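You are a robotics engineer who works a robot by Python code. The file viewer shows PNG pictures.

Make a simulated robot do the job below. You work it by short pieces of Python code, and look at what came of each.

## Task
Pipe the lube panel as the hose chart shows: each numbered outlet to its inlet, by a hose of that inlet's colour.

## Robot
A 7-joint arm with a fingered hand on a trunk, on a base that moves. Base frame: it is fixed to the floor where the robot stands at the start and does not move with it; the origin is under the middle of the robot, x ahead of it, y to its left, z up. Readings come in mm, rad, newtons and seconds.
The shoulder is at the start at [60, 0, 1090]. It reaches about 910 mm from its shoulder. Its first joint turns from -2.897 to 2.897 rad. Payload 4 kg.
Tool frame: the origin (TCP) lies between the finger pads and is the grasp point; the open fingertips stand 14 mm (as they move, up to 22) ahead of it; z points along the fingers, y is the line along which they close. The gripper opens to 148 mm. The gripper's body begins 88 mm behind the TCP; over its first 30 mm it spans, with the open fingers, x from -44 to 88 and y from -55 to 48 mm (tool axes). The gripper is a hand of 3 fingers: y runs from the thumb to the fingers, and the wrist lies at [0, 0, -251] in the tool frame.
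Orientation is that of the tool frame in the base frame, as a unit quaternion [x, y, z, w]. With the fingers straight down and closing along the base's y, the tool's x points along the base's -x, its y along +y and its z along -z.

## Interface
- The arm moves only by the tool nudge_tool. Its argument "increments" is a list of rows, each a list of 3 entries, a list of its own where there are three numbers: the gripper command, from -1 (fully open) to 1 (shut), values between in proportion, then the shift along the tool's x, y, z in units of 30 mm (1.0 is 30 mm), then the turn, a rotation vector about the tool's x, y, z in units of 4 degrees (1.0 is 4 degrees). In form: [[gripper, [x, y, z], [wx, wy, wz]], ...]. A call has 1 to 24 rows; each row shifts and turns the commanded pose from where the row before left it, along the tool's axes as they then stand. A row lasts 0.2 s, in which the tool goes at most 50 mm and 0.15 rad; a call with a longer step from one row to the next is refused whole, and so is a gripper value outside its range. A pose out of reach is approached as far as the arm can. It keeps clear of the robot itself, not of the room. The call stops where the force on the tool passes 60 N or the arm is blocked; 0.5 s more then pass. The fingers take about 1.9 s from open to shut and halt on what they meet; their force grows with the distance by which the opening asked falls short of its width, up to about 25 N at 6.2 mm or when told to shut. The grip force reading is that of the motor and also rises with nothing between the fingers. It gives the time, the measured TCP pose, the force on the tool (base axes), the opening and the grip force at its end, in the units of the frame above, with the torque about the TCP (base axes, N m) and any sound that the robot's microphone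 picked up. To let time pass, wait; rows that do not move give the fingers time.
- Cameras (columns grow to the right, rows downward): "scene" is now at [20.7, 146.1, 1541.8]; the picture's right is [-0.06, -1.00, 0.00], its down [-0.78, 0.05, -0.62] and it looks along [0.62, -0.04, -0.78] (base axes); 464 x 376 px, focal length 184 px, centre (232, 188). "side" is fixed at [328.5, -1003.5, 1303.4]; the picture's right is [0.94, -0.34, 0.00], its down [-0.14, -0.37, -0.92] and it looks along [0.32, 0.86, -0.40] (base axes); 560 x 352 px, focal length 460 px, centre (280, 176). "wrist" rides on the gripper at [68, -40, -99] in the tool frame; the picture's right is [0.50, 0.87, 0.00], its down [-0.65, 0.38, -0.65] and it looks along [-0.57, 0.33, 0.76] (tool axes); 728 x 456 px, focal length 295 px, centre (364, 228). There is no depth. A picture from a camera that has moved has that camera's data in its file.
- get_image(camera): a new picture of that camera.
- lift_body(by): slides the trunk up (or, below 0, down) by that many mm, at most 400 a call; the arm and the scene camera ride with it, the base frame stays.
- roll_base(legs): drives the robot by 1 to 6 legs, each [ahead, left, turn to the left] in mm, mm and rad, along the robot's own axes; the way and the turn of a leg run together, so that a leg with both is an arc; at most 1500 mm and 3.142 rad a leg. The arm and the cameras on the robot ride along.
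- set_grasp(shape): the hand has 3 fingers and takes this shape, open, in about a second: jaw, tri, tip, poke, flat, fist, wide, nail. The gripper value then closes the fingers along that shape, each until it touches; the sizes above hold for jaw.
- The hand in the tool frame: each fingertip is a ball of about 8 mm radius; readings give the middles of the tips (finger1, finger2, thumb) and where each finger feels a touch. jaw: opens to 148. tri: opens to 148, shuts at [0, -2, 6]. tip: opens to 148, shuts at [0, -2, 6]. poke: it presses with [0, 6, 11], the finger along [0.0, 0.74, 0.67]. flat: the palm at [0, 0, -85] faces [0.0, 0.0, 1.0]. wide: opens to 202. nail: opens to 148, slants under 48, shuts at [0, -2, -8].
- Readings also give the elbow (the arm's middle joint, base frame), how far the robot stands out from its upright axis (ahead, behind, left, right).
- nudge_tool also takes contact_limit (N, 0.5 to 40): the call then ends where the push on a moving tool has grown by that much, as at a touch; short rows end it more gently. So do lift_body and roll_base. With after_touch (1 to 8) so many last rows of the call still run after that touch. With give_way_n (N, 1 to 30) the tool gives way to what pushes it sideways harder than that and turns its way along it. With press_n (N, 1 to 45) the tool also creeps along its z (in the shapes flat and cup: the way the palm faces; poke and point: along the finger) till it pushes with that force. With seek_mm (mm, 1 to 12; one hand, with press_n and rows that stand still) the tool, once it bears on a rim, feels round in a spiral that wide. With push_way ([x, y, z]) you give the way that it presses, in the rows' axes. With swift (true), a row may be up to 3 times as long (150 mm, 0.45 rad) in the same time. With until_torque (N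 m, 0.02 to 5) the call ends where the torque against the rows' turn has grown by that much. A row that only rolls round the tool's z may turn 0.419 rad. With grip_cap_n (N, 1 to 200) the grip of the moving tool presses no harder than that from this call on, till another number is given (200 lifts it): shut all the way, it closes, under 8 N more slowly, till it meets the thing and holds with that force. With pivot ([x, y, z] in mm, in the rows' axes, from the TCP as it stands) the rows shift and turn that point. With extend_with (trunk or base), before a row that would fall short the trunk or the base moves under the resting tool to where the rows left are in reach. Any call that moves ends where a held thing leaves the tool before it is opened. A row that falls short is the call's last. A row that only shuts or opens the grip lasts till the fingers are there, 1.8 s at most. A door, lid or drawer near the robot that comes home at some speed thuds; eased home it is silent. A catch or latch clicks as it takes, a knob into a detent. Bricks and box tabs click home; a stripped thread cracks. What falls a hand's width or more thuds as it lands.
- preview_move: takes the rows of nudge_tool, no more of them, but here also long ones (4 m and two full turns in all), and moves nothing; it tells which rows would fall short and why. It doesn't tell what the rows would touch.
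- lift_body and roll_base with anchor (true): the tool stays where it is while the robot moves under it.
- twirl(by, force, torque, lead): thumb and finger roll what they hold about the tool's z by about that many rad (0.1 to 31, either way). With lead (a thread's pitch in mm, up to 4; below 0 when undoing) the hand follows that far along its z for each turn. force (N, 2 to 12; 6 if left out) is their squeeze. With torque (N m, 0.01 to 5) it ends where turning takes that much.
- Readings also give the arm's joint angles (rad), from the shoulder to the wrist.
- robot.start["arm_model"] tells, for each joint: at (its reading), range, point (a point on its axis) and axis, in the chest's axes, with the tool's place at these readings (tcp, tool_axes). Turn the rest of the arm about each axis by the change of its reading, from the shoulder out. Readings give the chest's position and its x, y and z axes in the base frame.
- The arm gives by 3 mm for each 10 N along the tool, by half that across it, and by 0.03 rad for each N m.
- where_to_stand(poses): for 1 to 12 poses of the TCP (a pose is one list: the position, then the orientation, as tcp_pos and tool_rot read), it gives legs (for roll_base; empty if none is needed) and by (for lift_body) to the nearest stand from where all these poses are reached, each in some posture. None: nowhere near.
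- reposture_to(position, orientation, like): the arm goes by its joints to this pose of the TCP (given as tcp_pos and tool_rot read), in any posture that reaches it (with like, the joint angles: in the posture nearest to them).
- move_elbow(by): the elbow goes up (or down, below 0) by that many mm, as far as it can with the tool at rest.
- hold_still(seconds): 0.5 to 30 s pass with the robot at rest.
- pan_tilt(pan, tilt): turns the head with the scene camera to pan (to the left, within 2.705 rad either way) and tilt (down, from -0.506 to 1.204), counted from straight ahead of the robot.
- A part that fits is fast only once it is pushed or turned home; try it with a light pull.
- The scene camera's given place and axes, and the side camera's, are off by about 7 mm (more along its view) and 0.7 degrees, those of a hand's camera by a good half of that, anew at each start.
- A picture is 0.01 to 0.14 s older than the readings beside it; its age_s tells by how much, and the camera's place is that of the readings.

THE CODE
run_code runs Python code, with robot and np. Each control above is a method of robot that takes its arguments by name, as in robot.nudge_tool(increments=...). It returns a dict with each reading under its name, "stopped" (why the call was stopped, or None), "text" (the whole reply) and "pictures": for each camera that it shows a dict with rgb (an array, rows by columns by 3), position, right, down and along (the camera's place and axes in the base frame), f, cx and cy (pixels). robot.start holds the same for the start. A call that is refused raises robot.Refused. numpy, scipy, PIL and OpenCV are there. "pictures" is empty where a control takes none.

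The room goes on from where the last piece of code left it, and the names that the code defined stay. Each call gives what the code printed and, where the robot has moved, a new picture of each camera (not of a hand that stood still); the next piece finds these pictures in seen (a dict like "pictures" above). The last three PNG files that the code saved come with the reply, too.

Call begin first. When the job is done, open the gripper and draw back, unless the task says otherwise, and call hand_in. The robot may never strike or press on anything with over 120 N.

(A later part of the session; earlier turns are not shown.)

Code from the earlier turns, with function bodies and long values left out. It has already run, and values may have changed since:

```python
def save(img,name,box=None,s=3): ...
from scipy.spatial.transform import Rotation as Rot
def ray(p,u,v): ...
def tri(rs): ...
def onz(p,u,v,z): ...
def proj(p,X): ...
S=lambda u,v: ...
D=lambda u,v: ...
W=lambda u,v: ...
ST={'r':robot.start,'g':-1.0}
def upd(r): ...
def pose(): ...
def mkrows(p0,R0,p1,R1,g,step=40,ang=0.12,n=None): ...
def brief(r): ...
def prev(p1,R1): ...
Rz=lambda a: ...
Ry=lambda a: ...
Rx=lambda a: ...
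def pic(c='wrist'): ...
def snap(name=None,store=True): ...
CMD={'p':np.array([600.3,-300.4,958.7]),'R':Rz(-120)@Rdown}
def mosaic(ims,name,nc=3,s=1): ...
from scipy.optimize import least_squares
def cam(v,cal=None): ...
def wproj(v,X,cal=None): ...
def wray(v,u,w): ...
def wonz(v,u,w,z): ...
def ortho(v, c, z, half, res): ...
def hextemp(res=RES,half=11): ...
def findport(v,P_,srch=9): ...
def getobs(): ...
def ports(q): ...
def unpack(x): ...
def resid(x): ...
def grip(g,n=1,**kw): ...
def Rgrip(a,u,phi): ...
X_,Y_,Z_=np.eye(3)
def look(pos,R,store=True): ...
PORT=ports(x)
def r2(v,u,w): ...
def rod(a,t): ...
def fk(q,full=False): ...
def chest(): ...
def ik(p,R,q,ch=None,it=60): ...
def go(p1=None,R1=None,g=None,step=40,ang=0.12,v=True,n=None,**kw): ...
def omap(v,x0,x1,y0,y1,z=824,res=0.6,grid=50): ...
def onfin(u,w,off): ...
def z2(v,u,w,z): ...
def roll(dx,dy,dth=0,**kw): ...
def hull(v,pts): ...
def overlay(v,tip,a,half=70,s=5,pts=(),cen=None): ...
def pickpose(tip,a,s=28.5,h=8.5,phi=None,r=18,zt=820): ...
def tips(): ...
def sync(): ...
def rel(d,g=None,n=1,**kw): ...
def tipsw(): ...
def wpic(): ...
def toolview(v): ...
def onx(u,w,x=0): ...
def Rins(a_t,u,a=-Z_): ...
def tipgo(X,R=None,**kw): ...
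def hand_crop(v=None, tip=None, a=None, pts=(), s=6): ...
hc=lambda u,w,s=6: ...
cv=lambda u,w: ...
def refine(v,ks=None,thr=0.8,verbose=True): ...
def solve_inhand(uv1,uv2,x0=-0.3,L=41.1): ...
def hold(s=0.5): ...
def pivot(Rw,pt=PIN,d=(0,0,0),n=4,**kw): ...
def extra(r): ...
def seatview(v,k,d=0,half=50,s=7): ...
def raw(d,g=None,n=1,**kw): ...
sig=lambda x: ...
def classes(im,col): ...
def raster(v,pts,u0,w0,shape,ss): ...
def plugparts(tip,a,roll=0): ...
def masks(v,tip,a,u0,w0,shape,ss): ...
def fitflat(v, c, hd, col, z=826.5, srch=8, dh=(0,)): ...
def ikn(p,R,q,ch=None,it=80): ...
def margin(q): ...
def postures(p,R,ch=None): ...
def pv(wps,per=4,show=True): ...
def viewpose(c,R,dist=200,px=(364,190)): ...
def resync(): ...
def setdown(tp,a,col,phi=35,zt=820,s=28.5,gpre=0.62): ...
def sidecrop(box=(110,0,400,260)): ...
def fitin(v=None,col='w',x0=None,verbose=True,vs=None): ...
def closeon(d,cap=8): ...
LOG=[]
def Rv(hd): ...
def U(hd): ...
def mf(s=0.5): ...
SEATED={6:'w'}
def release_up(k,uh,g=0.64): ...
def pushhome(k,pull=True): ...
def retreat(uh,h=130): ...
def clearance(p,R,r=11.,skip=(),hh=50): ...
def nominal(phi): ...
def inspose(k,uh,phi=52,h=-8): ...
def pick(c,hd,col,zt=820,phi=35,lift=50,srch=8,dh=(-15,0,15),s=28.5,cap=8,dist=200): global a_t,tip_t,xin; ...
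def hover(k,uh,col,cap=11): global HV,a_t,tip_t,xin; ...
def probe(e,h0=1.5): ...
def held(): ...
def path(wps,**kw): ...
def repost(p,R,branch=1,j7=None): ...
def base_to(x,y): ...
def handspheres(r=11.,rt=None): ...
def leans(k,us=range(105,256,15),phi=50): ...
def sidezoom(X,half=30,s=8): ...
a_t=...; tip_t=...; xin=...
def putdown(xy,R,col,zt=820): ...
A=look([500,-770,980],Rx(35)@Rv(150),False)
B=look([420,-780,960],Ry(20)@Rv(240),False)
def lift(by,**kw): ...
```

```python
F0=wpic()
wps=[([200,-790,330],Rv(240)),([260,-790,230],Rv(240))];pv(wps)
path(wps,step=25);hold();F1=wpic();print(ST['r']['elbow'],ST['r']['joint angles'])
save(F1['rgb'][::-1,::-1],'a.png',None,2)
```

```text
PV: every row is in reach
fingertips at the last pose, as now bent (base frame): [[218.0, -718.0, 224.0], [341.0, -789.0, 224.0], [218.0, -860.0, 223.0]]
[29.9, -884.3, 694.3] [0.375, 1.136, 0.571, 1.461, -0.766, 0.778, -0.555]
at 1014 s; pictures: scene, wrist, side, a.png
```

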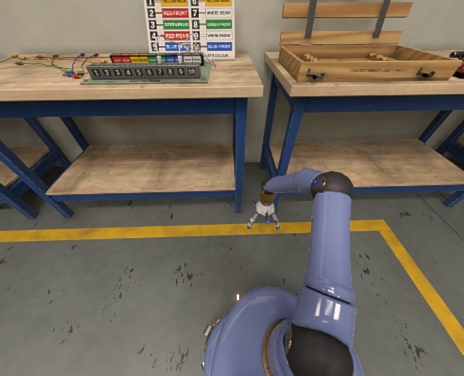

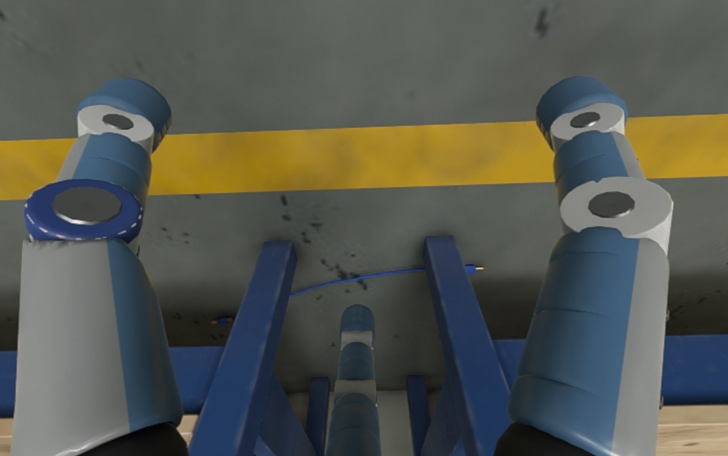

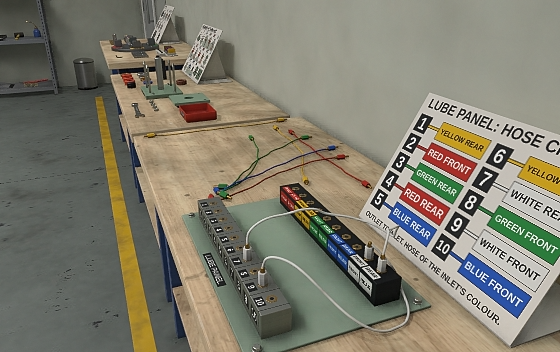

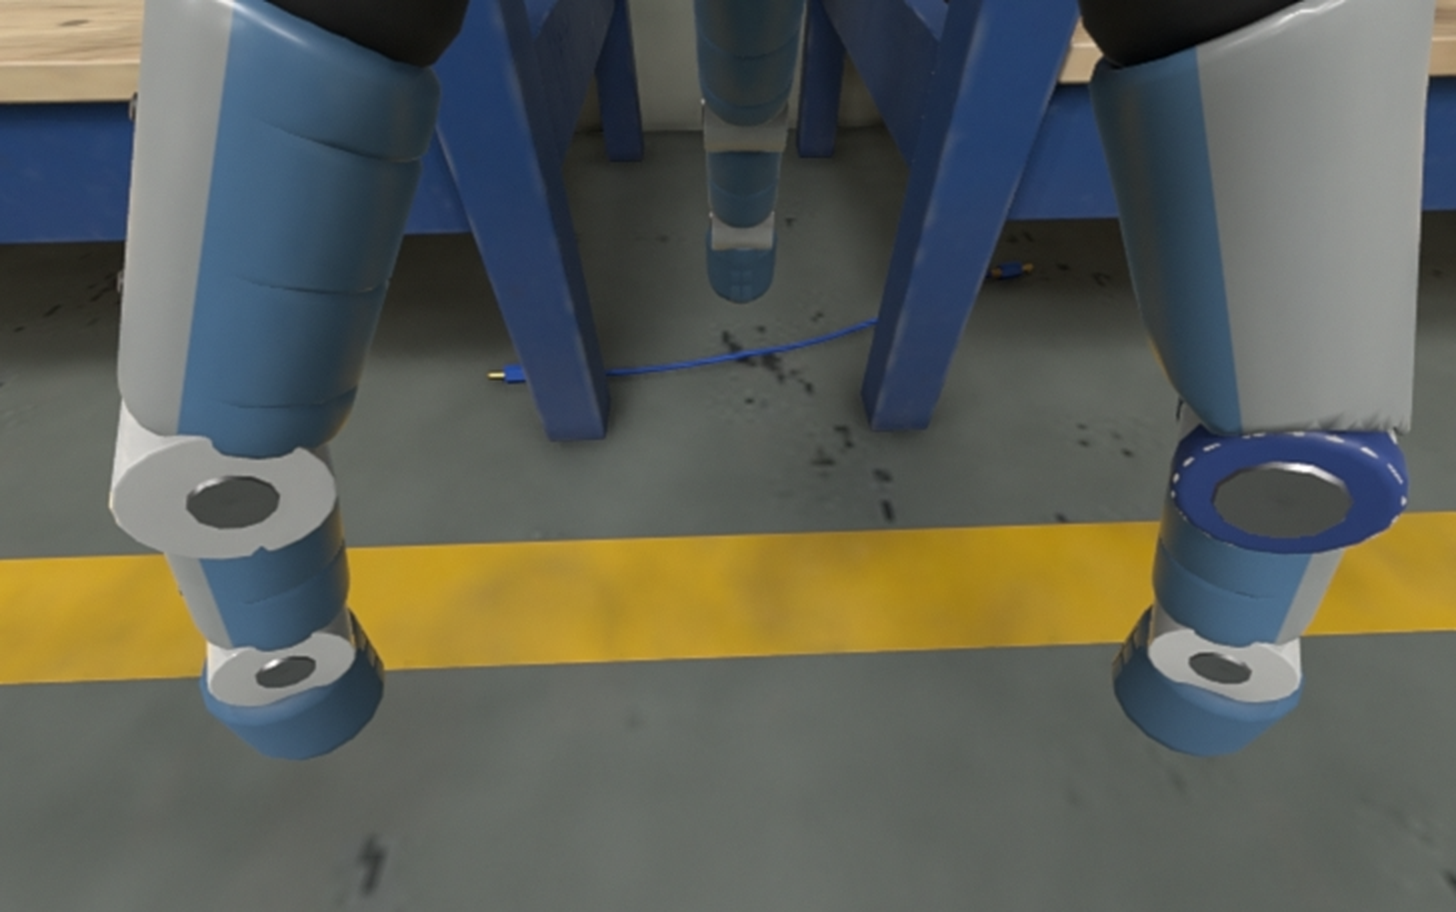

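```python
for nm,u,w,z in [('Lleg in',604,437,0),('Lleg out',550,441,0),('Lleg back',611,405,0),('Rleg in',871,431,0),('Rleg out',927,429,0),('hose',610,373,2),('hose',680,366,2),('hose',740,356,2),('hose',810,342,2),('hose',876,321,2),('plugL tip',489,376,6),('plugR',1010,270,6)]:
    print(nm,z2(F1,u,w,z))
print(tri([r2(F1,489,376),wray(F0,437,237)]))
for tilt in (0,15,30):
    R=Ry(-tilt)@Rv(180)
    for bx in (-100,-50,0,50):
        ps=postures([570,-785,14],R,(np.array([bx,-785,567.]),np.eye(3)))
        if ps: print(tilt,bx,np.round(ps[0],2),'elbow',fk(ps[0],True)[2][3]+[bx,-785,567],'wrist',fk(ps[0],True)[2][5]+[bx,-785,567])
```

```text
Lleg in [ 479.06 -692.1     0.  ]
Lleg out [ 475.42 -652.59    0.  ]
Lleg back [ 512.78 -693.14    0.  ]
Rleg in [ 483.33 -891.54    0.  ]
Rleg out [ 484.99 -933.85    0.  ]
hose [ 547.83 -688.29    2.  ]
hose [ 555.88 -745.11    2.  ]
hose [ 568.03 -794.88    2.  ]
hose [ 585.83 -855.3     2.  ]
hose [ 614.51 -916.74    2.  ]
plugL tip [ 540.7 -592.5    6. ]
plugR [  687.75 -1057.5      6.  ]
(array([ 559.36, -583.12,   -9.93]), [0.7, 0.7])
0 -50 [-0.    1.67 -0.    0.8  -0.    0.67  0.  ] elbow [ 341.03 -784.96  496.  ] wrist [ 569.97 -784.95  264.73]
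0 0 [-0.    1.54 -0.    1.15 -0.    0.45  0.  ] elbow [ 397.56 -784.96  540.68] wrist [ 570.02 -784.95  264.71]
0 50 [-0.    1.46 -0.    1.41 -0.    0.27  0.  ] elbow [ 448.6  -784.96  566.62] wrist [ 570.03 -784.95  264.71]
15 -100 [-0.    1.66 -0.    0.89 -0.    0.34  0.  ] elbow [ 292.35 -784.96  502.42] wrist [ 505.11 -784.95  256.19]
15 -50 [-0.    1.54 -0.    1.21 -0.    0.13  0.  ] elbow [ 347.58 -784.95  540.91] wrist [ 505.14 -784.95  256.18]
15 0 [-0.    1.47 -0.    1.45  0.   -0.04  0.  ] elbow [ 398.58 -784.94  563.65] wrist [ 505.15 -784.95  256.18]
15 50 [-0.    1.43 -0.    1.64  0.   -0.2   0.  ] elbow [ 448.47 -784.93  576.62] wrist [ 505.15 -784.95  256.17]
30 -100 [-0.    1.6  -0.    1.18  0.   -0.16  0.  ] elbow [ 295.34 -784.94  520.28] wrist [ 444.67 -784.95  231.15]
30 -50 [-0.    1.54 -0.    1.41  0.   -0.33  0.  ] elbow [ 347.65 -784.93  541.76] wrist [ 444.68 -784.95  231.15]
30 0 [-0.    1.5  -0.    1.61  0.   -0.49  0.  ] elbow [ 398.31 -784.93  553.24] wrist [ 444.68 -784.95  231.14]
30 50 [-0.    1.49 -0.    1.77  0.   -0.65  0.  ] elbow [ 448.43 -784.93  556.54] wrist [ 444.69 -784.95  231.14]
at 1014 s; pictures: none, as the robot has not moved
```

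```python
R=Rv(193)
path([([270,-797,200],R)],g=0.55);roll(100,-8)
r=roll(190,0,anchor=True);print(pose()[0],r['joint angles'],r['elbow'])
r=upd(robot.move_elbow(by=100));print(r['elbow'],r['joint angles'],extra(r));resync()
pv([([400,-797,90],R),([567,-797,70],R),([567,-797,10],R)])
```

```text
rolled [-233.5, -791.0, -0.001] [-231.3, -793.3, 579.1] None []
rolled [-43.6, -793.4, 0.001] [-39.8, -794.4, 578.9] None []
[ 371.2 -804.5  199.7] [0.133, 0.874, 0.105, 2.169, -0.667, 0.124, 0.37] [298.6, -826.1, 763.6]
[298.6, -826.1, 763.6] [0.133, 0.874, 0.106, 2.169, -0.667, 0.124, 0.37] ['out of reach, approached as far as the arm can: row 1']
PV: every row is in reach
fingertips at the last pose, as now bent (base frame): [[574.0, -773.0, 4.0], [583.0, -814.0, 4.0], [543.0, -802.0, 4.0]]
at 1023 s; pictures: scene, wrist, side
```

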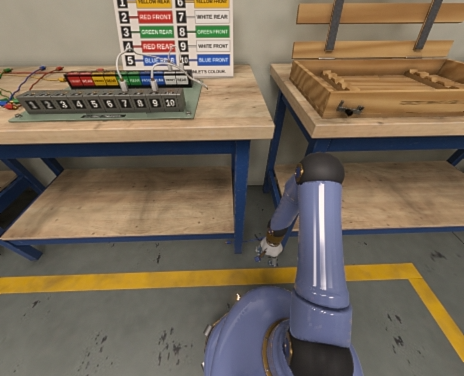

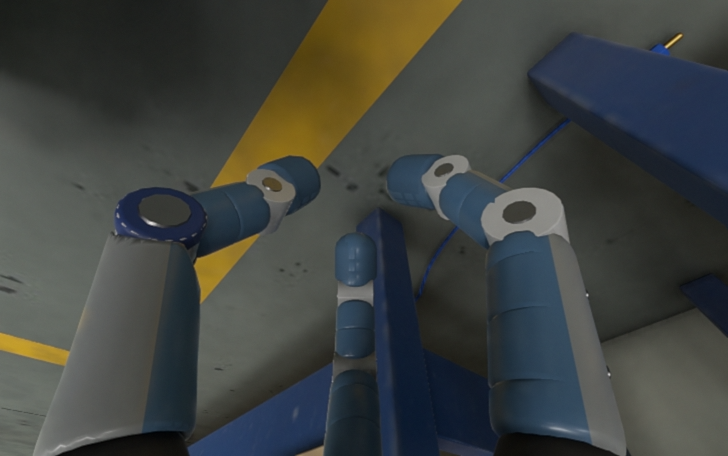

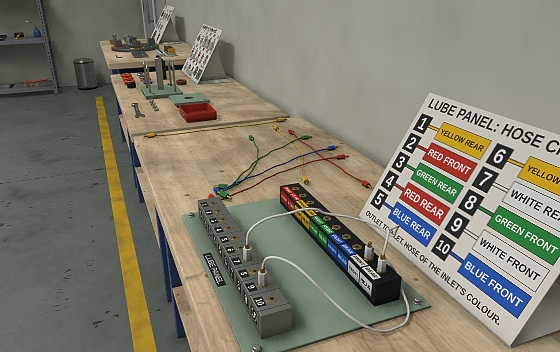

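```python
for P_ in ([390,-797,70],[470,-797,60],[520,-797,55],[567,-797,50]):
    r=go(P_,R,step=10,contact_limit=8,v=False);print(r['tcp_pos'],r['elbow'],r['stopped'])
    if r['stopped'] or abs(r['elbow'][1]+795)>90:break
hold();v=wpic();save(omap(v,500,640,-880,-720,z=2,res=0.3,grid=20),'a.png',None,1)
```

```text
[390.2, -796.3, 68.3] [354.9, -797.5, 643.9] None
[470.2, -796.7, 59.7] [354.9, -834.5, 610.8] None
[519.6, -797.7, 55.5] [354.7, -844.8, 583.5] None
[567.8, -796.8, 49.9] [355.5, -842.1, 541.3] None
at 1037 s; pictures: scene, wrist, side, a.png
```

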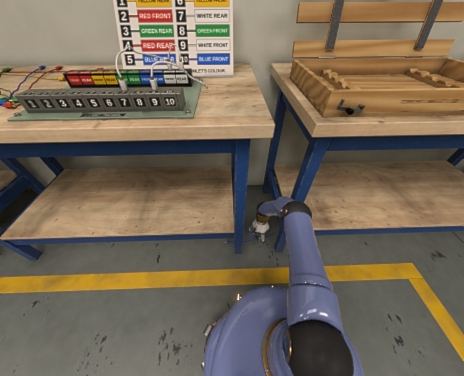

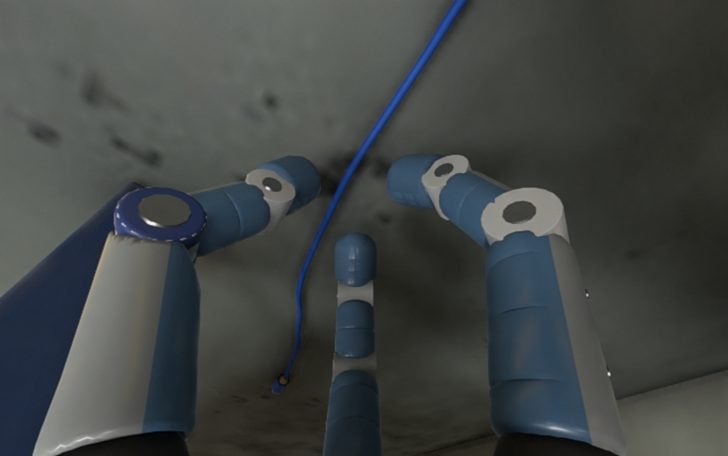

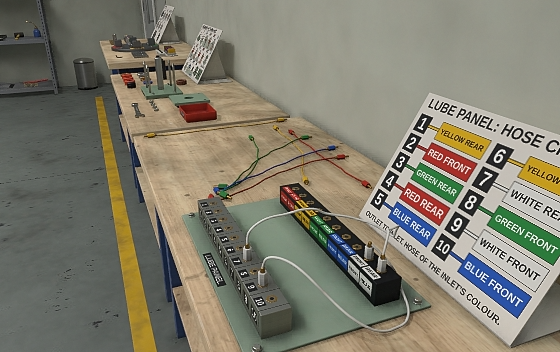

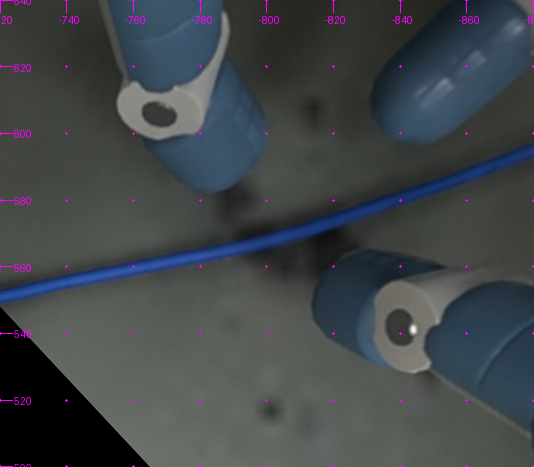

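```python
grip(0.6,2);r=go([569,-797,22],R,step=6,contact_limit=4,v=False);r=go([569,-797,2],R,step=2,contact_limit=3,v=False);hold();tips();print(tipsw());hs=[hand_crop(s=3)]
raw([0,0,-0.5]);grip(1,6,grip_cap_n=14);tips();hs.append(hand_crop(s=3))
raw([0,0,15],n=4);hold();hs.append(hand_crop(s=3));ws=[]
for P_ in ([520,-797,40],[460,-797,50],[400,-797,60],[340,-797,90]):
    r=go(P_,R,step=6,contact_limit=4,v=False);hold();print(r['tcp_pos'],ST['r']['mean force'],r['stopped']);ws.append(wpic()['rgb'])
    if r['stopped']:break
mosaic(hs,'a.png',3,0.7);mosaic(ws,'b.png',4,0.55)
```

```text
t 1041.1 p [568.7, -796.1, 14.5] F [-0.7, -0.9, 1.2] w 28.8 ff 0.0 stop stopped in row 5: the force on the tool changed by as much as was asked; the commanded pose now lies on the row's line, as far along as the tool got
   err [-0.3  0.9 12.5] [ 0.18 -0.14  0.07]
   >> touch: [-, [-19.8, 9.1, 15.1], [-2.0, -24.4, 15.8]]
   >> stopped in row 5: the force on the tool changed by as much as was asked; the commanded pose now lies on the row's line, as far along as the tool got
w 28.7 ff 0.0 tips [[20.3, 10.6, 6.5], [-19.5, 11.2, 5.4], [-0.3, -22.7, 6.4]] touch [None, [-19.7, 9.5, 15.3], [-3.5, -25.6, 15.1]] F [-0.68, -0.28, 0.9]
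[[ 575.53 -773.61    8.86]
 [ 585.12 -812.25    9.85]
 [ 547.75 -801.21    8.89]]
w 0.0 ff 13.9 tips [[8.9, 4.8, 8.0], [-8.7, 5.7, 8.4], [0.0, -6.7, 7.2]] touch [None, [-10.0, 2.8, 16.4], None] F [0.68, -0.6, 3.07]
[520.5, -797.2, 41.7] [-0.19, -0.58, 0.01] None
[459.6, -797.8, 50.5] [-0.04, 0.04, -0.32] None
[400.4, -798.4, 60.0] [0.09, -0.01, -0.32] None
[339.0, -797.5, 90.8] [-0.04, 0.23, 0.06] None
at 1060 s; pictures: scene, wrist, side, a.png, b.png
```

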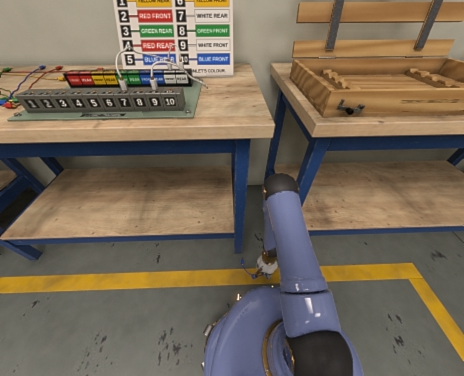

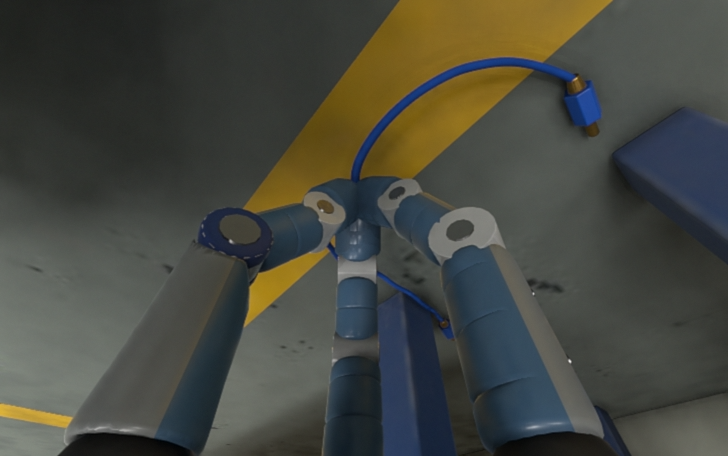

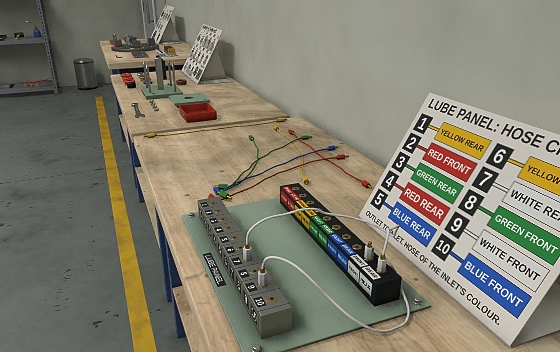

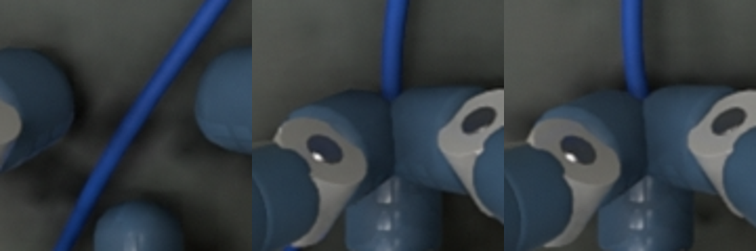

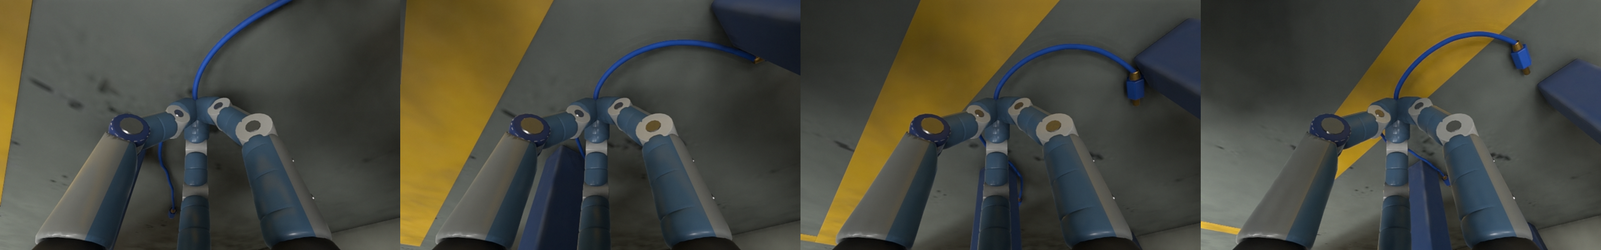

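```python
path([([380,-797,140],R)],step=8);roll(-280,0);hold();print(ST['r']['mean force']);w1=wpic()['rgb']
path([([170,-797,420],R)],step=15);w2=wpic()['rgb']
lift(400);lift(115)
path([([170,-797,1230],R)],step=15);hold();mosaic([w1,w2],'a.png',2,0.7);print(ST['r']['joint angles'])
```

```text
rolled [-315.5, -794.4, -0.003] [-320.6, -794.3, 576.6] None []
[0.37, -0.57, -0.59]
lift [-320.1, -793.5, 975.0] [172.7, -797.6, 821.5] None [-411.0, 179.0] []
lift [-320.8, -793.8, 1088.6] [171.4, -796.5, 936.0] None [-526.0, 64.0] []
[0.431, 0.26, 0.557, 1.227, -0.134, 1.689, -0.127]
at 1083 s; pictures: scene, wrist, side, a.png
```

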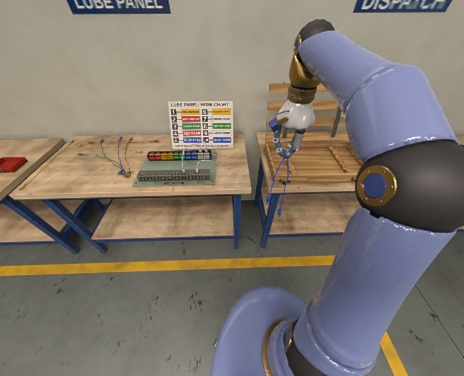

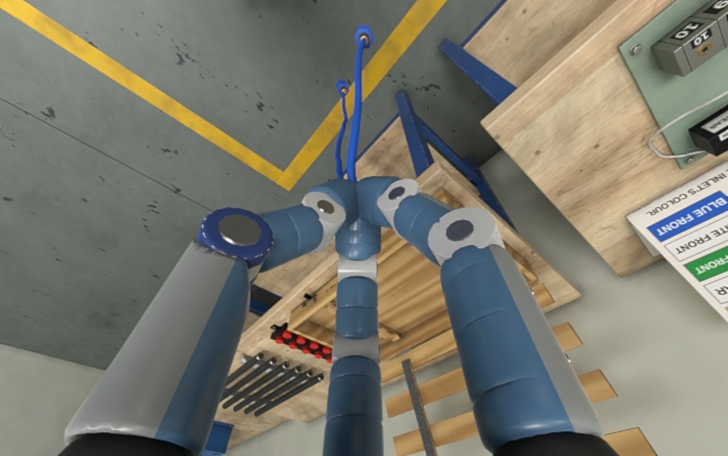

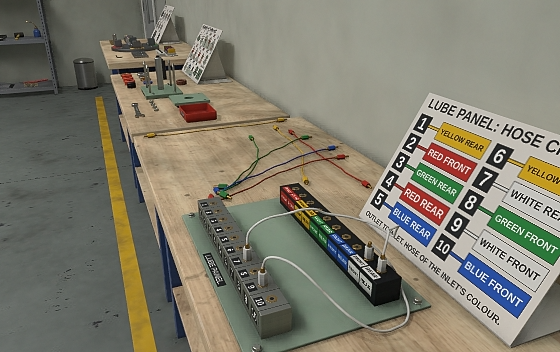

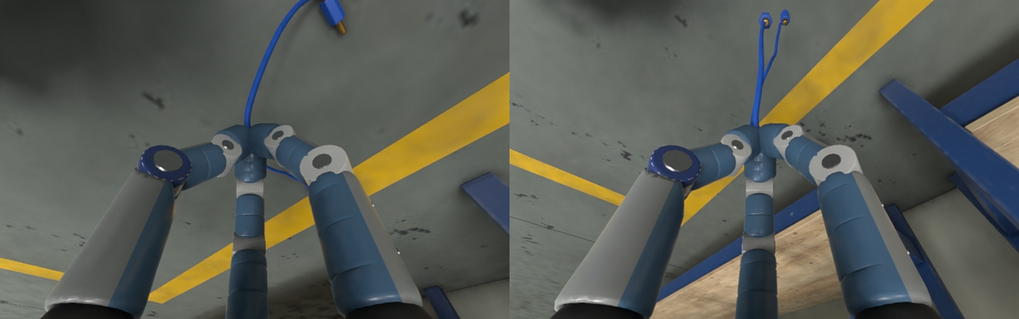

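```python
roll(0,1050);base_to(50,250);upd(robot.pan_tilt(pan=0.0,tilt=0.95))
R=Rv(270)
wps=[([560,400,1200],R),([560,420,1125],R),([560,330,1000],R),([560,230,880],R),([560,205,850],R)]
r=pv(wps)
path(wps[:1],step=15,ang=0.08);hold(3);ims=[sidecrop((120,40,340,220))]
path(wps[1:4],step=7);hold();ims.append(sidecrop((120,40,340,220)));mosaic(ims,'a.png',2,2.5)
```

```text
rolled [-316.6, 259.9, -0.011] [-317.3, 258.1, 1089.6] None []
rolled [49.6, 251.8, 0.005] [49.1, 250.8, 1088.9] None []
PV: every row is in reach
fingertips at the last pose, as now bent (base frame): [[556.0, 208.0, 844.0], [565.0, 208.0, 845.0], [561.0, 200.0, 844.0]]
at 1130 s; pictures: scene, wrist, side, a.png
```

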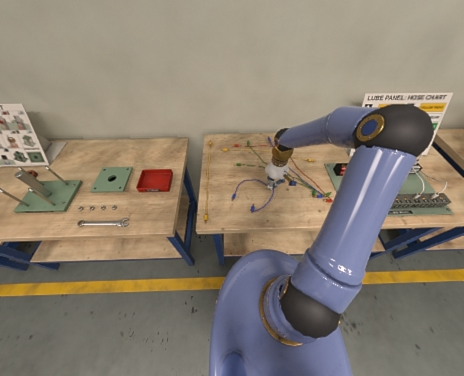

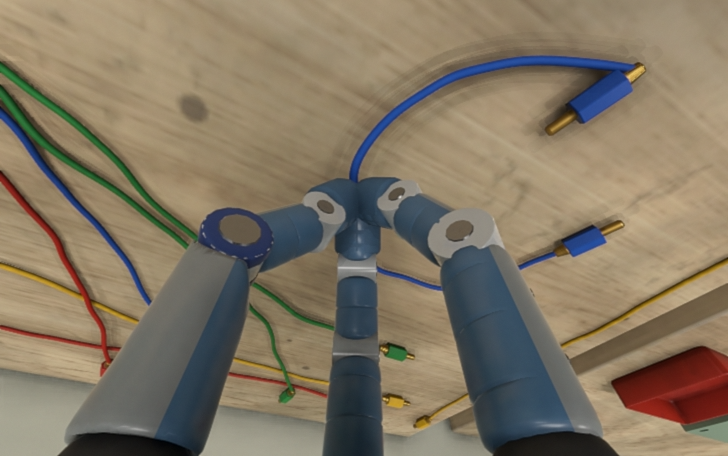

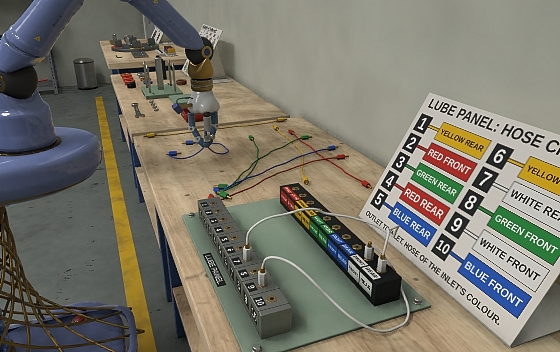

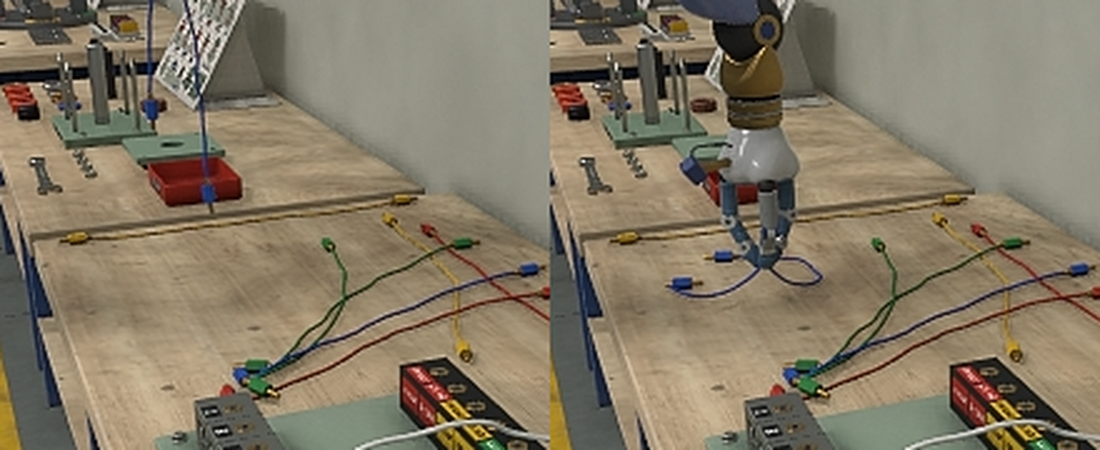

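```python
path([([575,215,842],R)],step=6);grip(0.5,4);path([([575,215,960],R)],step=15);grip(-1,3)
SV=[look([540,280,1050],Ry(20)@Rv(240),False),look([620,80,1050],Ry(15)@Rv(240),False)]
mosaic([omap(v,380,1000,-130,570,res=0.8) for v in SV],'a.png',2,1)
```

```text
at 1142 s; pictures: scene, wrist, side, a.png
```

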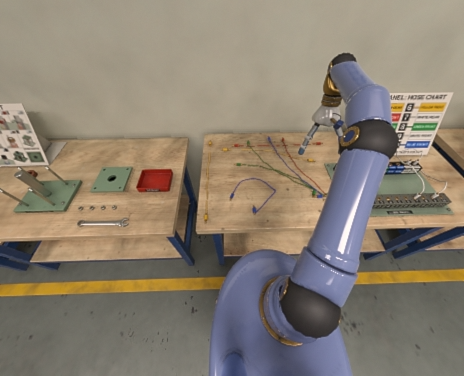

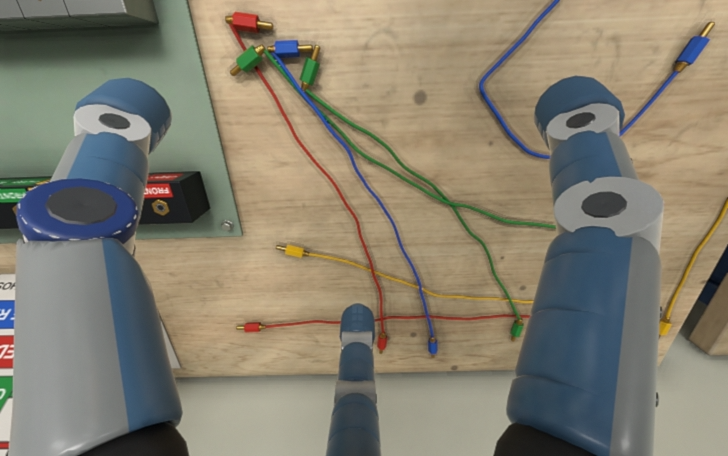

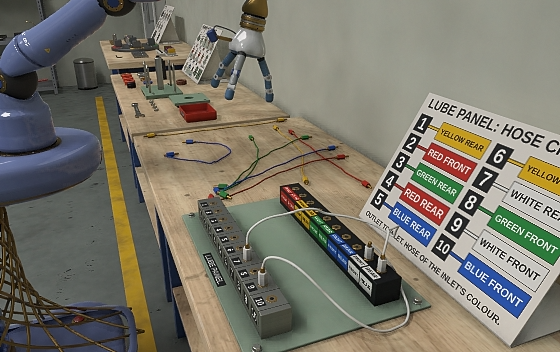

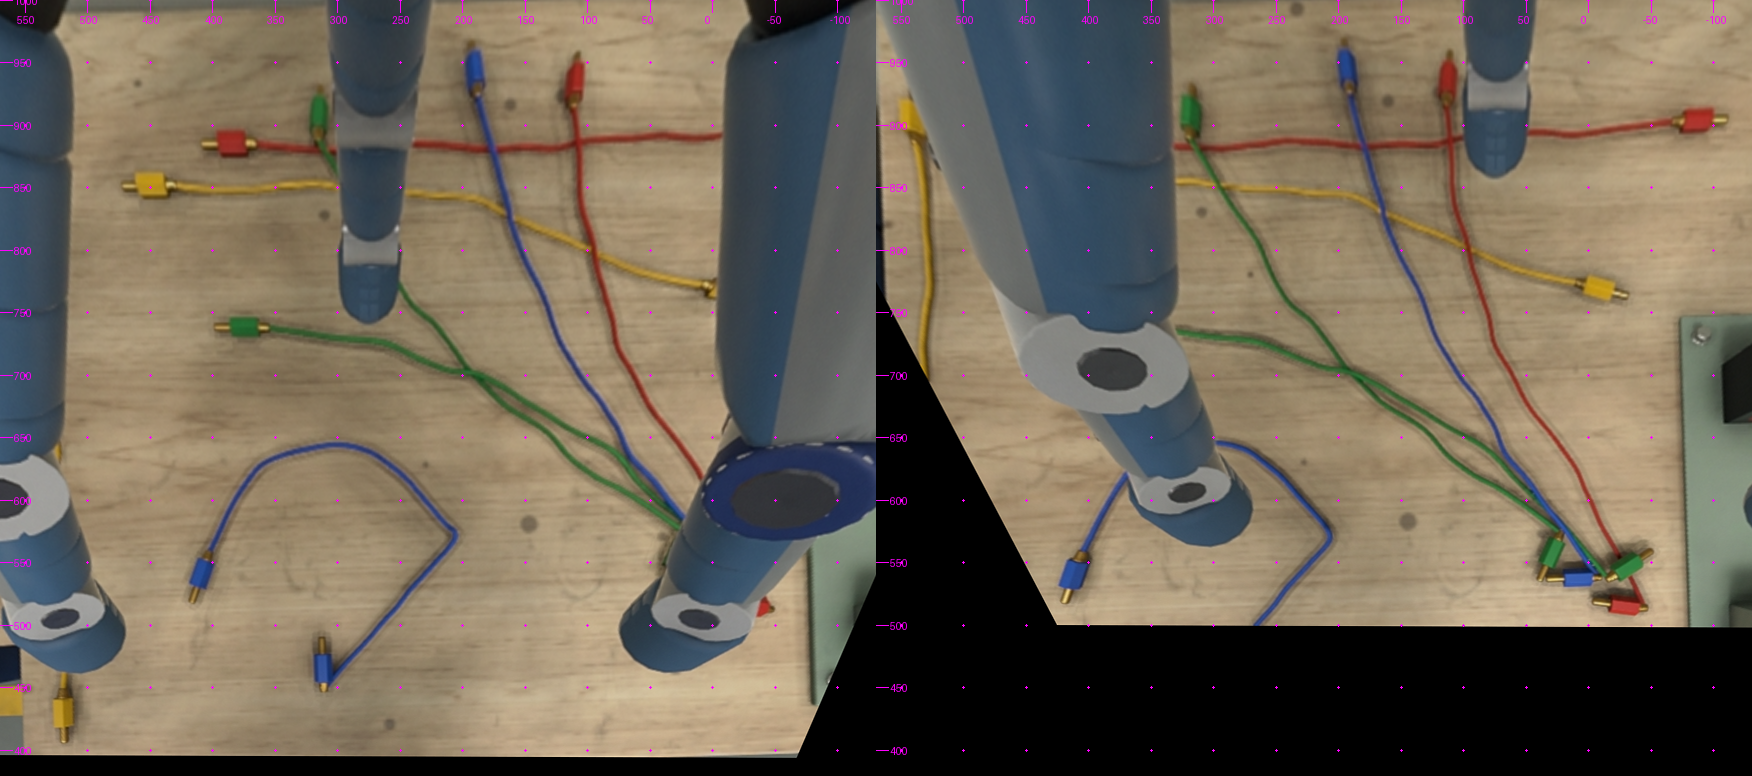

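```python
path([([560,250,1080],Rv(200))]);base_to(80,330);lift(55)
p,R=pickpose(np.array([541,409,826.5])+24*U(160),U(160),phi=37)
wps=[([580,400,1020],Rv(160)),(viewpose([541,409,826.5],R,200)+[0,0,50],R),(p,R),([560,380,960],Rv(160))]
r=pv(wps)
if 'every row' in r['text']:
    path(wps[:1]);pick((541,409),160,'b',phi=37,srch=8);print(ST['r']['joint angles'])
```

```text
rolled [78.6, 328.8, 0.006] [79.6, 328.4, 1088.6] None []
lift [80.7, 327.5, 1139.9] [591.9, 329.8, 1135.8] None [-579.0, 11.0] []
PV: every row is in reach
fingertips at the last pose, as now bent (base frame): [[622.0, 432.0, 955.0], [574.0, 298.0, 955.0], [482.0, 407.0, 955.0]]
fit b centre [540.01 407.95] hd 161.7 q 0.40
fit b centre [540.75 406.57] hd 161.5 q 0.36
t 1157.6 p [544.3, 405.0, 840.5] F [-1.2, -0.7, 0.6] w 27.9 ff 0.0 stop stopped in row 8: the force on the tool changed by as much as was asked; the commanded pose now lies on the row's line, as far along as the tool got
   err [ 0.76 -1.79  5.2 ] [ 0.09 -0.03  0.06]
   >> touch: [[20.8, 17.3, 11.1], [-22.3, 17.2, 11.2], -]
   >> stopped in row 8: the force on the tool changed by as much as was asked; the commanded pose now lies on the row's line, as far along as the tool got
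w 27.6 ff 0.0 tips [[19.5, 10.3, 5.7], [-18.8, 11.5, 5.7], [-0.3, -21.9, 5.7]] touch [[22.5, 17.3, 10.7], [-21.7, 18.6, 10.6], None] F [-0.11, -0.65, 1.73]
finger z [829.36 828.37]
dz -0.6227902490179531
fit b centre [540.85 408.11] hd 161.3 q 0.55
correction [0.58 2.02 0.  ] along/lat 0.09535944628716005 -2.0992149350815223 dh -0.3960459040176571
w 18.1 ff 8.6 tips [[12.9, 2.5, 3.7], [-12.4, 2.7, 2.9], [-0.5, -9.7, 2.7]] touch [[7.3, 5.7, 4.9], [-6.2, 5.4, 5.5], [0.8, -3.7, 6.9]] F [0.07, 0.13, 2.64]
   z [828.61 828.88 838.94]
w 15.2 ff 7.9 tips [[10.9, 3.9, 4.1], [-11.5, 2.5, 4.1], [0.1, -7.4, 1.6]] touch [[6.3, 6.7, 8.9], [-5.8, 6.8, 9.0], None] F [0.06, 0.22, 0.26]
inhand mid [-0.47  7.33  9.52] phi 41.3 yaw -0.2 tip [ -0.54 -10.48  29.81] score 58
[0.166, 1.272, 0.375, 1.068, -0.007, 1.7, 0.445]
at 1189 s; pictures: scene, wrist, side, a.png
```

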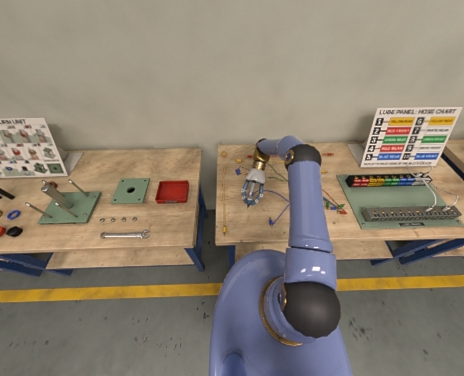

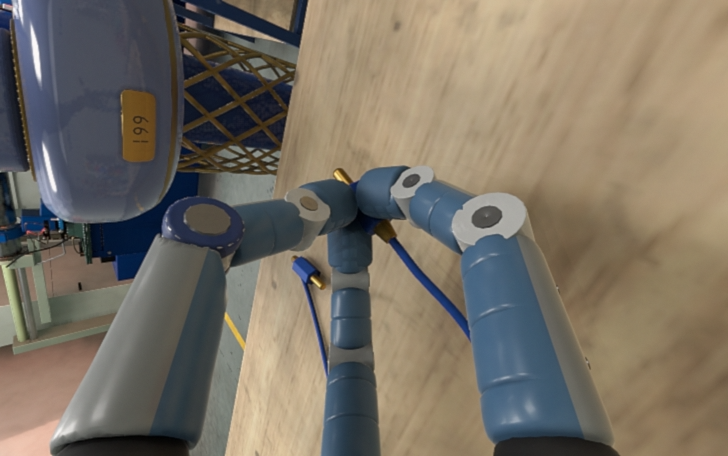

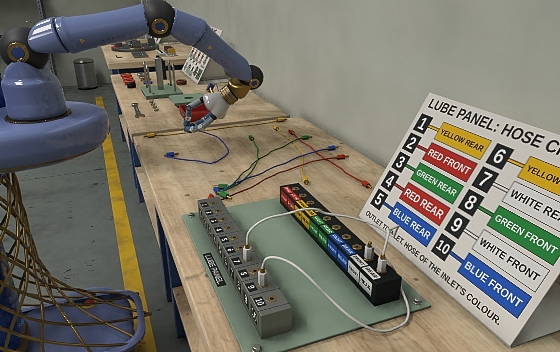

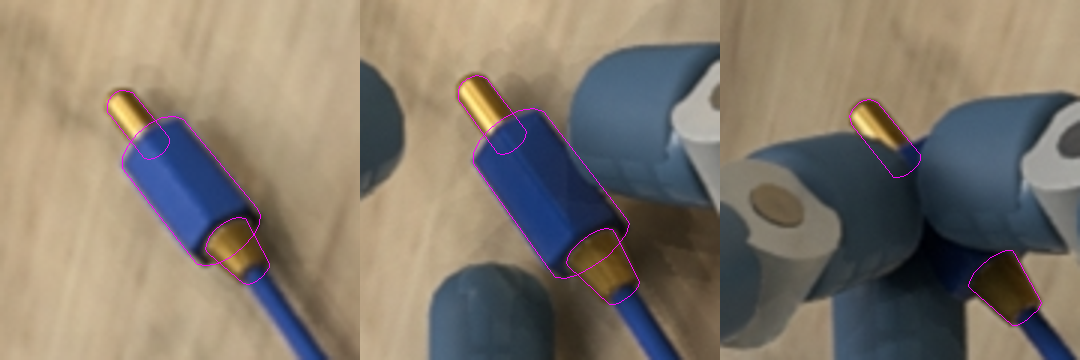

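```python
def Rel(hd,el,phi=42):
    a=U(hd)*np.cos(np.radians(el))+Z_*np.sin(np.radians(el));u=-U(hd)*np.sin(np.radians(el))+Z_*np.cos(np.radians(el));return Rgrip(a,u,phi)
wps=[([560,390,930],Rv(160)),([600,370,940],Rv(60)),([620,350,1000],Rel(60,20)),([620,330,1180],Rel(50,80)),([610,300,1420],Rel(50,80))]
r=pv(wps)
if 'every row' in r['text']:
    for w in wps:
        path([w],step=20,ang=0.1);print(ST['r']['elbow'],np.round(ST['r']['joint angles'],2))
    hold(1);tips();save(hand_crop(s=3),'a.png',None,1)
```

```text
PV: every row is in reach
fingertips at the last pose, as now bent (base frame): [[621.0, 297.0, 1419.0], [603.0, 311.0, 1420.0], [607.0, 297.0, 1427.0]]
[343.6, 322.9, 1415.1] [ 0.07  0.54  0.26  1.97 -0.22  0.65  0.68]
[353.7, 368.2, 1404.1] [-0.22  0.59 -0.17  1.81  0.14  0.75  2.08]
[303.3, 116.2, 1351.9] [1.   0.83 0.65 2.04 1.17 0.8  0.55]
[283.6, 33.5, 1225.5] [1.23 1.27 0.97 2.06 1.48 1.33 0.1 ]
[178.9, 85.6, 1374.3] [1.55 0.8  1.44 2.05 1.78 1.2  0.56]
w 15.0 ff 7.8 tips [[11.6, 3.7, 4.2], [-9.2, 3.2, 3.0], [0.1, -7.4, 1.6]] touch [[6.1, 6.5, 9.6], [-6.3, 4.3, 8.0], None] F [-0.09, 0.25, -0.45]
at 1210 s; pictures: scene, wrist, side, a.png
```

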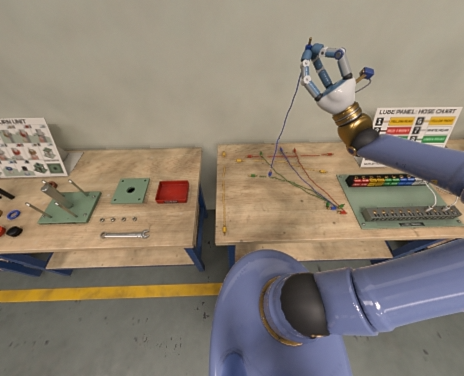

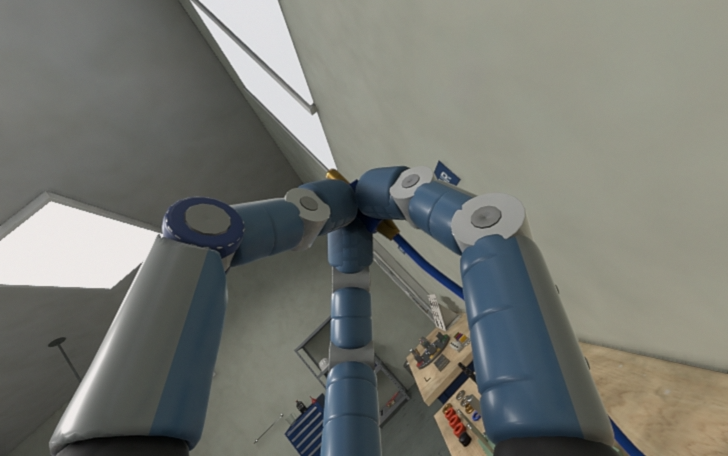

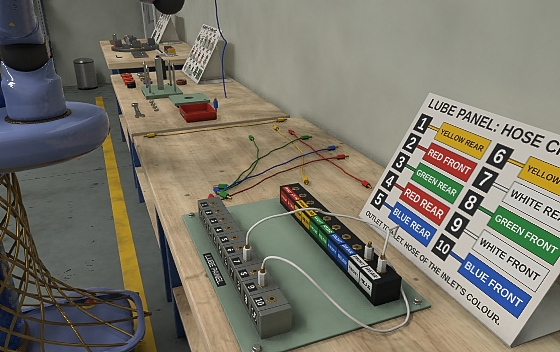

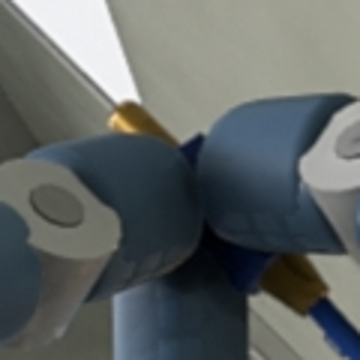

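```python
roll(-15,-330);roll(0,-230,anchor=True);print(pose()[0])
Ru=Rel(40,80,50)
wps=[([590,-40,1400],Ru),([590,-40,1312],Ru),([595,-110,1220],Ru),([610,-180,1130],Rel(30,20,50)),([620,-220,1060],Rv(30)),([630,-260,1050],Rv(150)),inspose(17,140,50,30),inspose(17,140),(PORT[17]+[0,0,25],Rv(140))]
r=pv(wps,per=2)
if 'every row' in r['text']:
    path(wps[:1],step=10);hold(3);path(wps[1:3],step=7);ims=[sidecrop()]
    for w in wps[3:6]:
        path([w],step=20,ang=0.1);print(ST['r']['elbow'],np.round(ST['r']['joint angles'],2))
    ims.append(sidecrop());mosaic(ims,'a.png',2,2);tips()
```

```text
rolled [64.4, -3.7, 0.003] [66.0, -4.2, 1143.7] None ['touch: [[5.8, 6.1, 9.0], [-6.5, 4.8, 8.4], -]']
rolled [65.2, -231.3, 0.004] [66.3, -232.7, 1142.0] None ['touch: [[6.2, 5.9, 9.4], [-6.4, 5.2, 7.7], -]']
[ 595.2  -33.  1420.1]
PV: every row is in reach
fingertips at the last pose, as now bent (base frame): [[708.0, -392.0, 891.0], [694.0, -408.0, 892.0], [692.0, -394.0, 893.0]]
[178.3, -302.6, 1472.3] [1.33 0.21 1.22 2.35 1.9  0.44 0.69]
[317.1, -265.0, 1422.1] [ 0.26  0.51  0.39  1.56 -0.22  1.11  2.8 ]
[330.4, -342.6, 1393.8] [ 0.6   0.67  0.83  1.51 -0.52  1.19  0.84]
w 14.6 ff 8.0 tips [[9.4, 3.3, 3.3], [-9.2, 3.2, 3.0], [0.1, -7.4, 1.6]] touch [[6.3, 5.0, 10.0], [-5.5, 4.5, 7.9], [1.2, -4.7, 7.1]] F [-0.2, -0.3, 0.5]
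at 1247 s; pictures: scene, wrist, side, a.png
```

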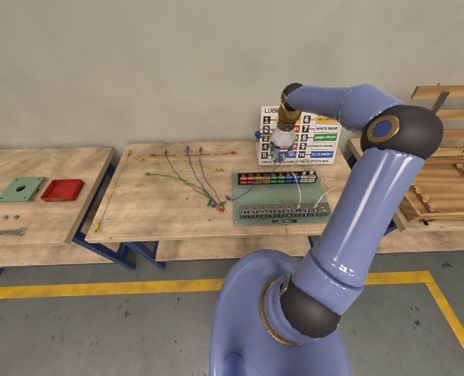

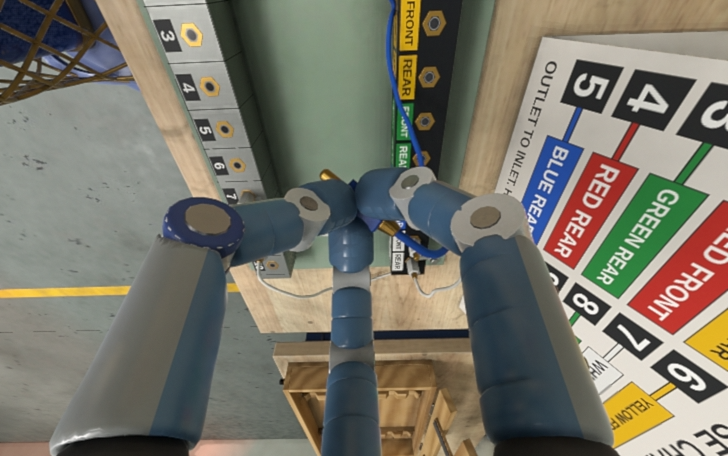

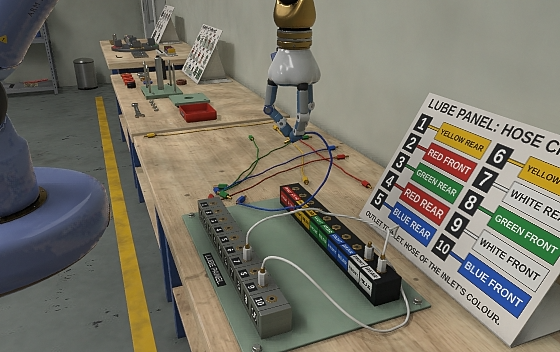

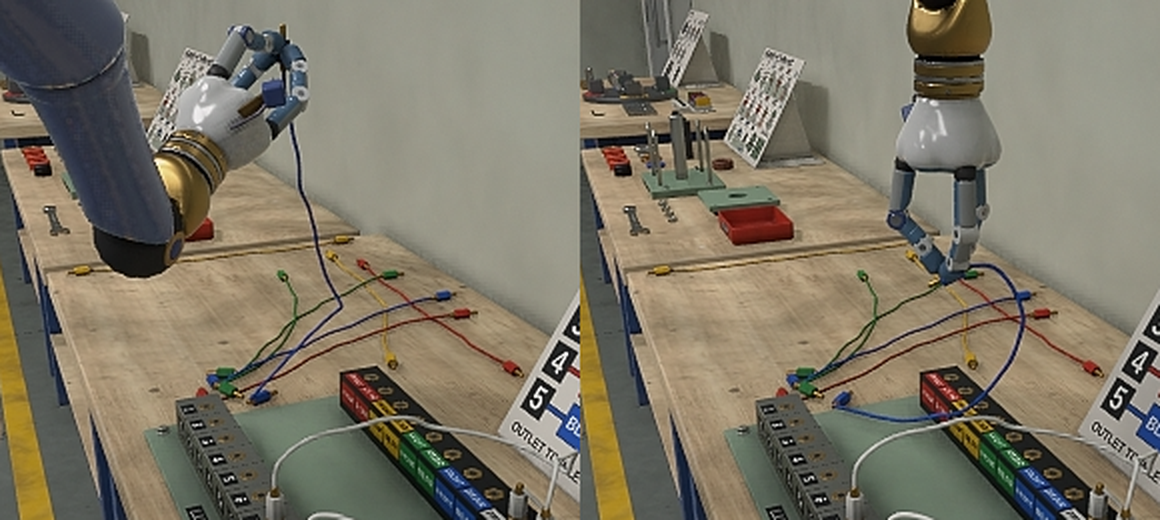

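```python
def refine(v,ks=None,thr=0.8,verbose=True,tgt=None):
    ob=[]
    for k in (range(20) if ks is None else ks):
        if k in SEATED: continue
        o,Rc=cam(v);d=PORT[k]-o
        if d@Rc[:,2]<20 or np.linalg.norm(d)>300:continue
        uv=wproj(v,PORT[k])
        if not(15<uv[0]<713 and 15<uv[1]<441):continue
        X,s=findport(v,PORT[k],7)
        if X is not None and np.linalg.norm(X-PORT[k])<6 and (s>thr or (k==tgt and s>0.55)): ob.append((k,wproj(v,X),s))
    if not ob: 
        print('no ports');return v
    def mk(x): return {'rgb':v['rgb'],'t':v['t']+x[:3],'R':Rot.from_rotvec(x[3:]*0.003).as_matrix()@v['R']}
    f=lambda x:np.r_[np.concatenate([(wproj(mk(x),PORT[k])-uv)/(0.3 if s>0.8 else 0.7) for k,uv,s in ob]),x[:3]/1.2,x[3:]]
    s=least_squares(f,np.zeros(6),loss='soft_l1')
    if verbose:print('refine',[(k,round(q,2)) for k,_,q in ob],s.x[:3],'res %.2f'%(np.abs(s.fun[:-6]).max()*0.3))
    return mk(s.x)
def hover(k,uh,col,cap=11,phi0=52,via=None):
    global tip_t,a_t,xin,HV
    tt,aa=nominal(phi0);R=Rins(aa,U(uh))
    if via is not None: path([(PORT[k]+np.array(w,float)-R@tt,R) for w in via],step=15)
    path([(PORT[k]+[0,0,26]-R@tt,R)],step=12);grip(1,2,grip_cap_n=cap);resync()
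    v=wpic();tip_t,a_t,xin=fitin(v,col);ims=[hand_crop(v,tip_t,a_t,s=3)]
    aa=a_t.copy();aa[0]=np.clip(aa[0],-0.12,0.12);R=Rins(aa,U(uh));print('clear',clearance(PORT[k]+[0,0,-8]-R@tip_t,R))
    if not(28<xin[3]*2<70) or abs(xin[4]*2)>14: mosaic(ims,'a.png',1);raise RuntimeError('odd fit')
    path([(PORT[k]+[0,0,9]-R@tip_t,R)],step=10);resync()
    v=refine(wpic(),tgt=k);tip_t,a_t,xin=fitin(v,col,x0=xin);e=v['t']+v['R']@tip_t-PORT[k];print('  tip-port',e,'axis',v['R']@a_t)
    ims.append(hand_crop(v,tip_t,a_t,[PORT[k]],s=3));HV=v;LOG.append(v);tips()
    return e,ims
e,ims=hover(17,140,'b',phi0=57,via=[(-10,10,110)]);mosaic(ims,'a.png',2)
```

```text
inhand mid [-0.44  6.13 12.28] phi 66.2 yaw -2.7 tip [ -1.72 -18.55  23.14] score 18
clear [('f270', 'ib', -7.4), ('f150', 'ib', 12.9), ('f30', 'ib', 13.8)]
refine [(16, 0.98), (17, 0.9)] [ 1.08 -0.5   0.29] res 0.12
inhand mid [-0.46  6.16 12.51] phi 66.7 yaw -3.0 tip [ -1.86 -18.6   23.17] score 13
  tip-port [2.19 0.09 7.94] axis [-0.01  0.   -1.  ]
w 9.5 ff 11.0 tips [[9.0, 2.2, 4.4], [-9.0, 2.9, 4.1], [-0.4, -6.3, 2.0]] touch [[5.3, 2.2, 7.3], [-4.7, 3.0, 7.8], None] F [0.3, -0.51, 0.17]
at 1254 s; pictures: scene, wrist, side, a.png
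```

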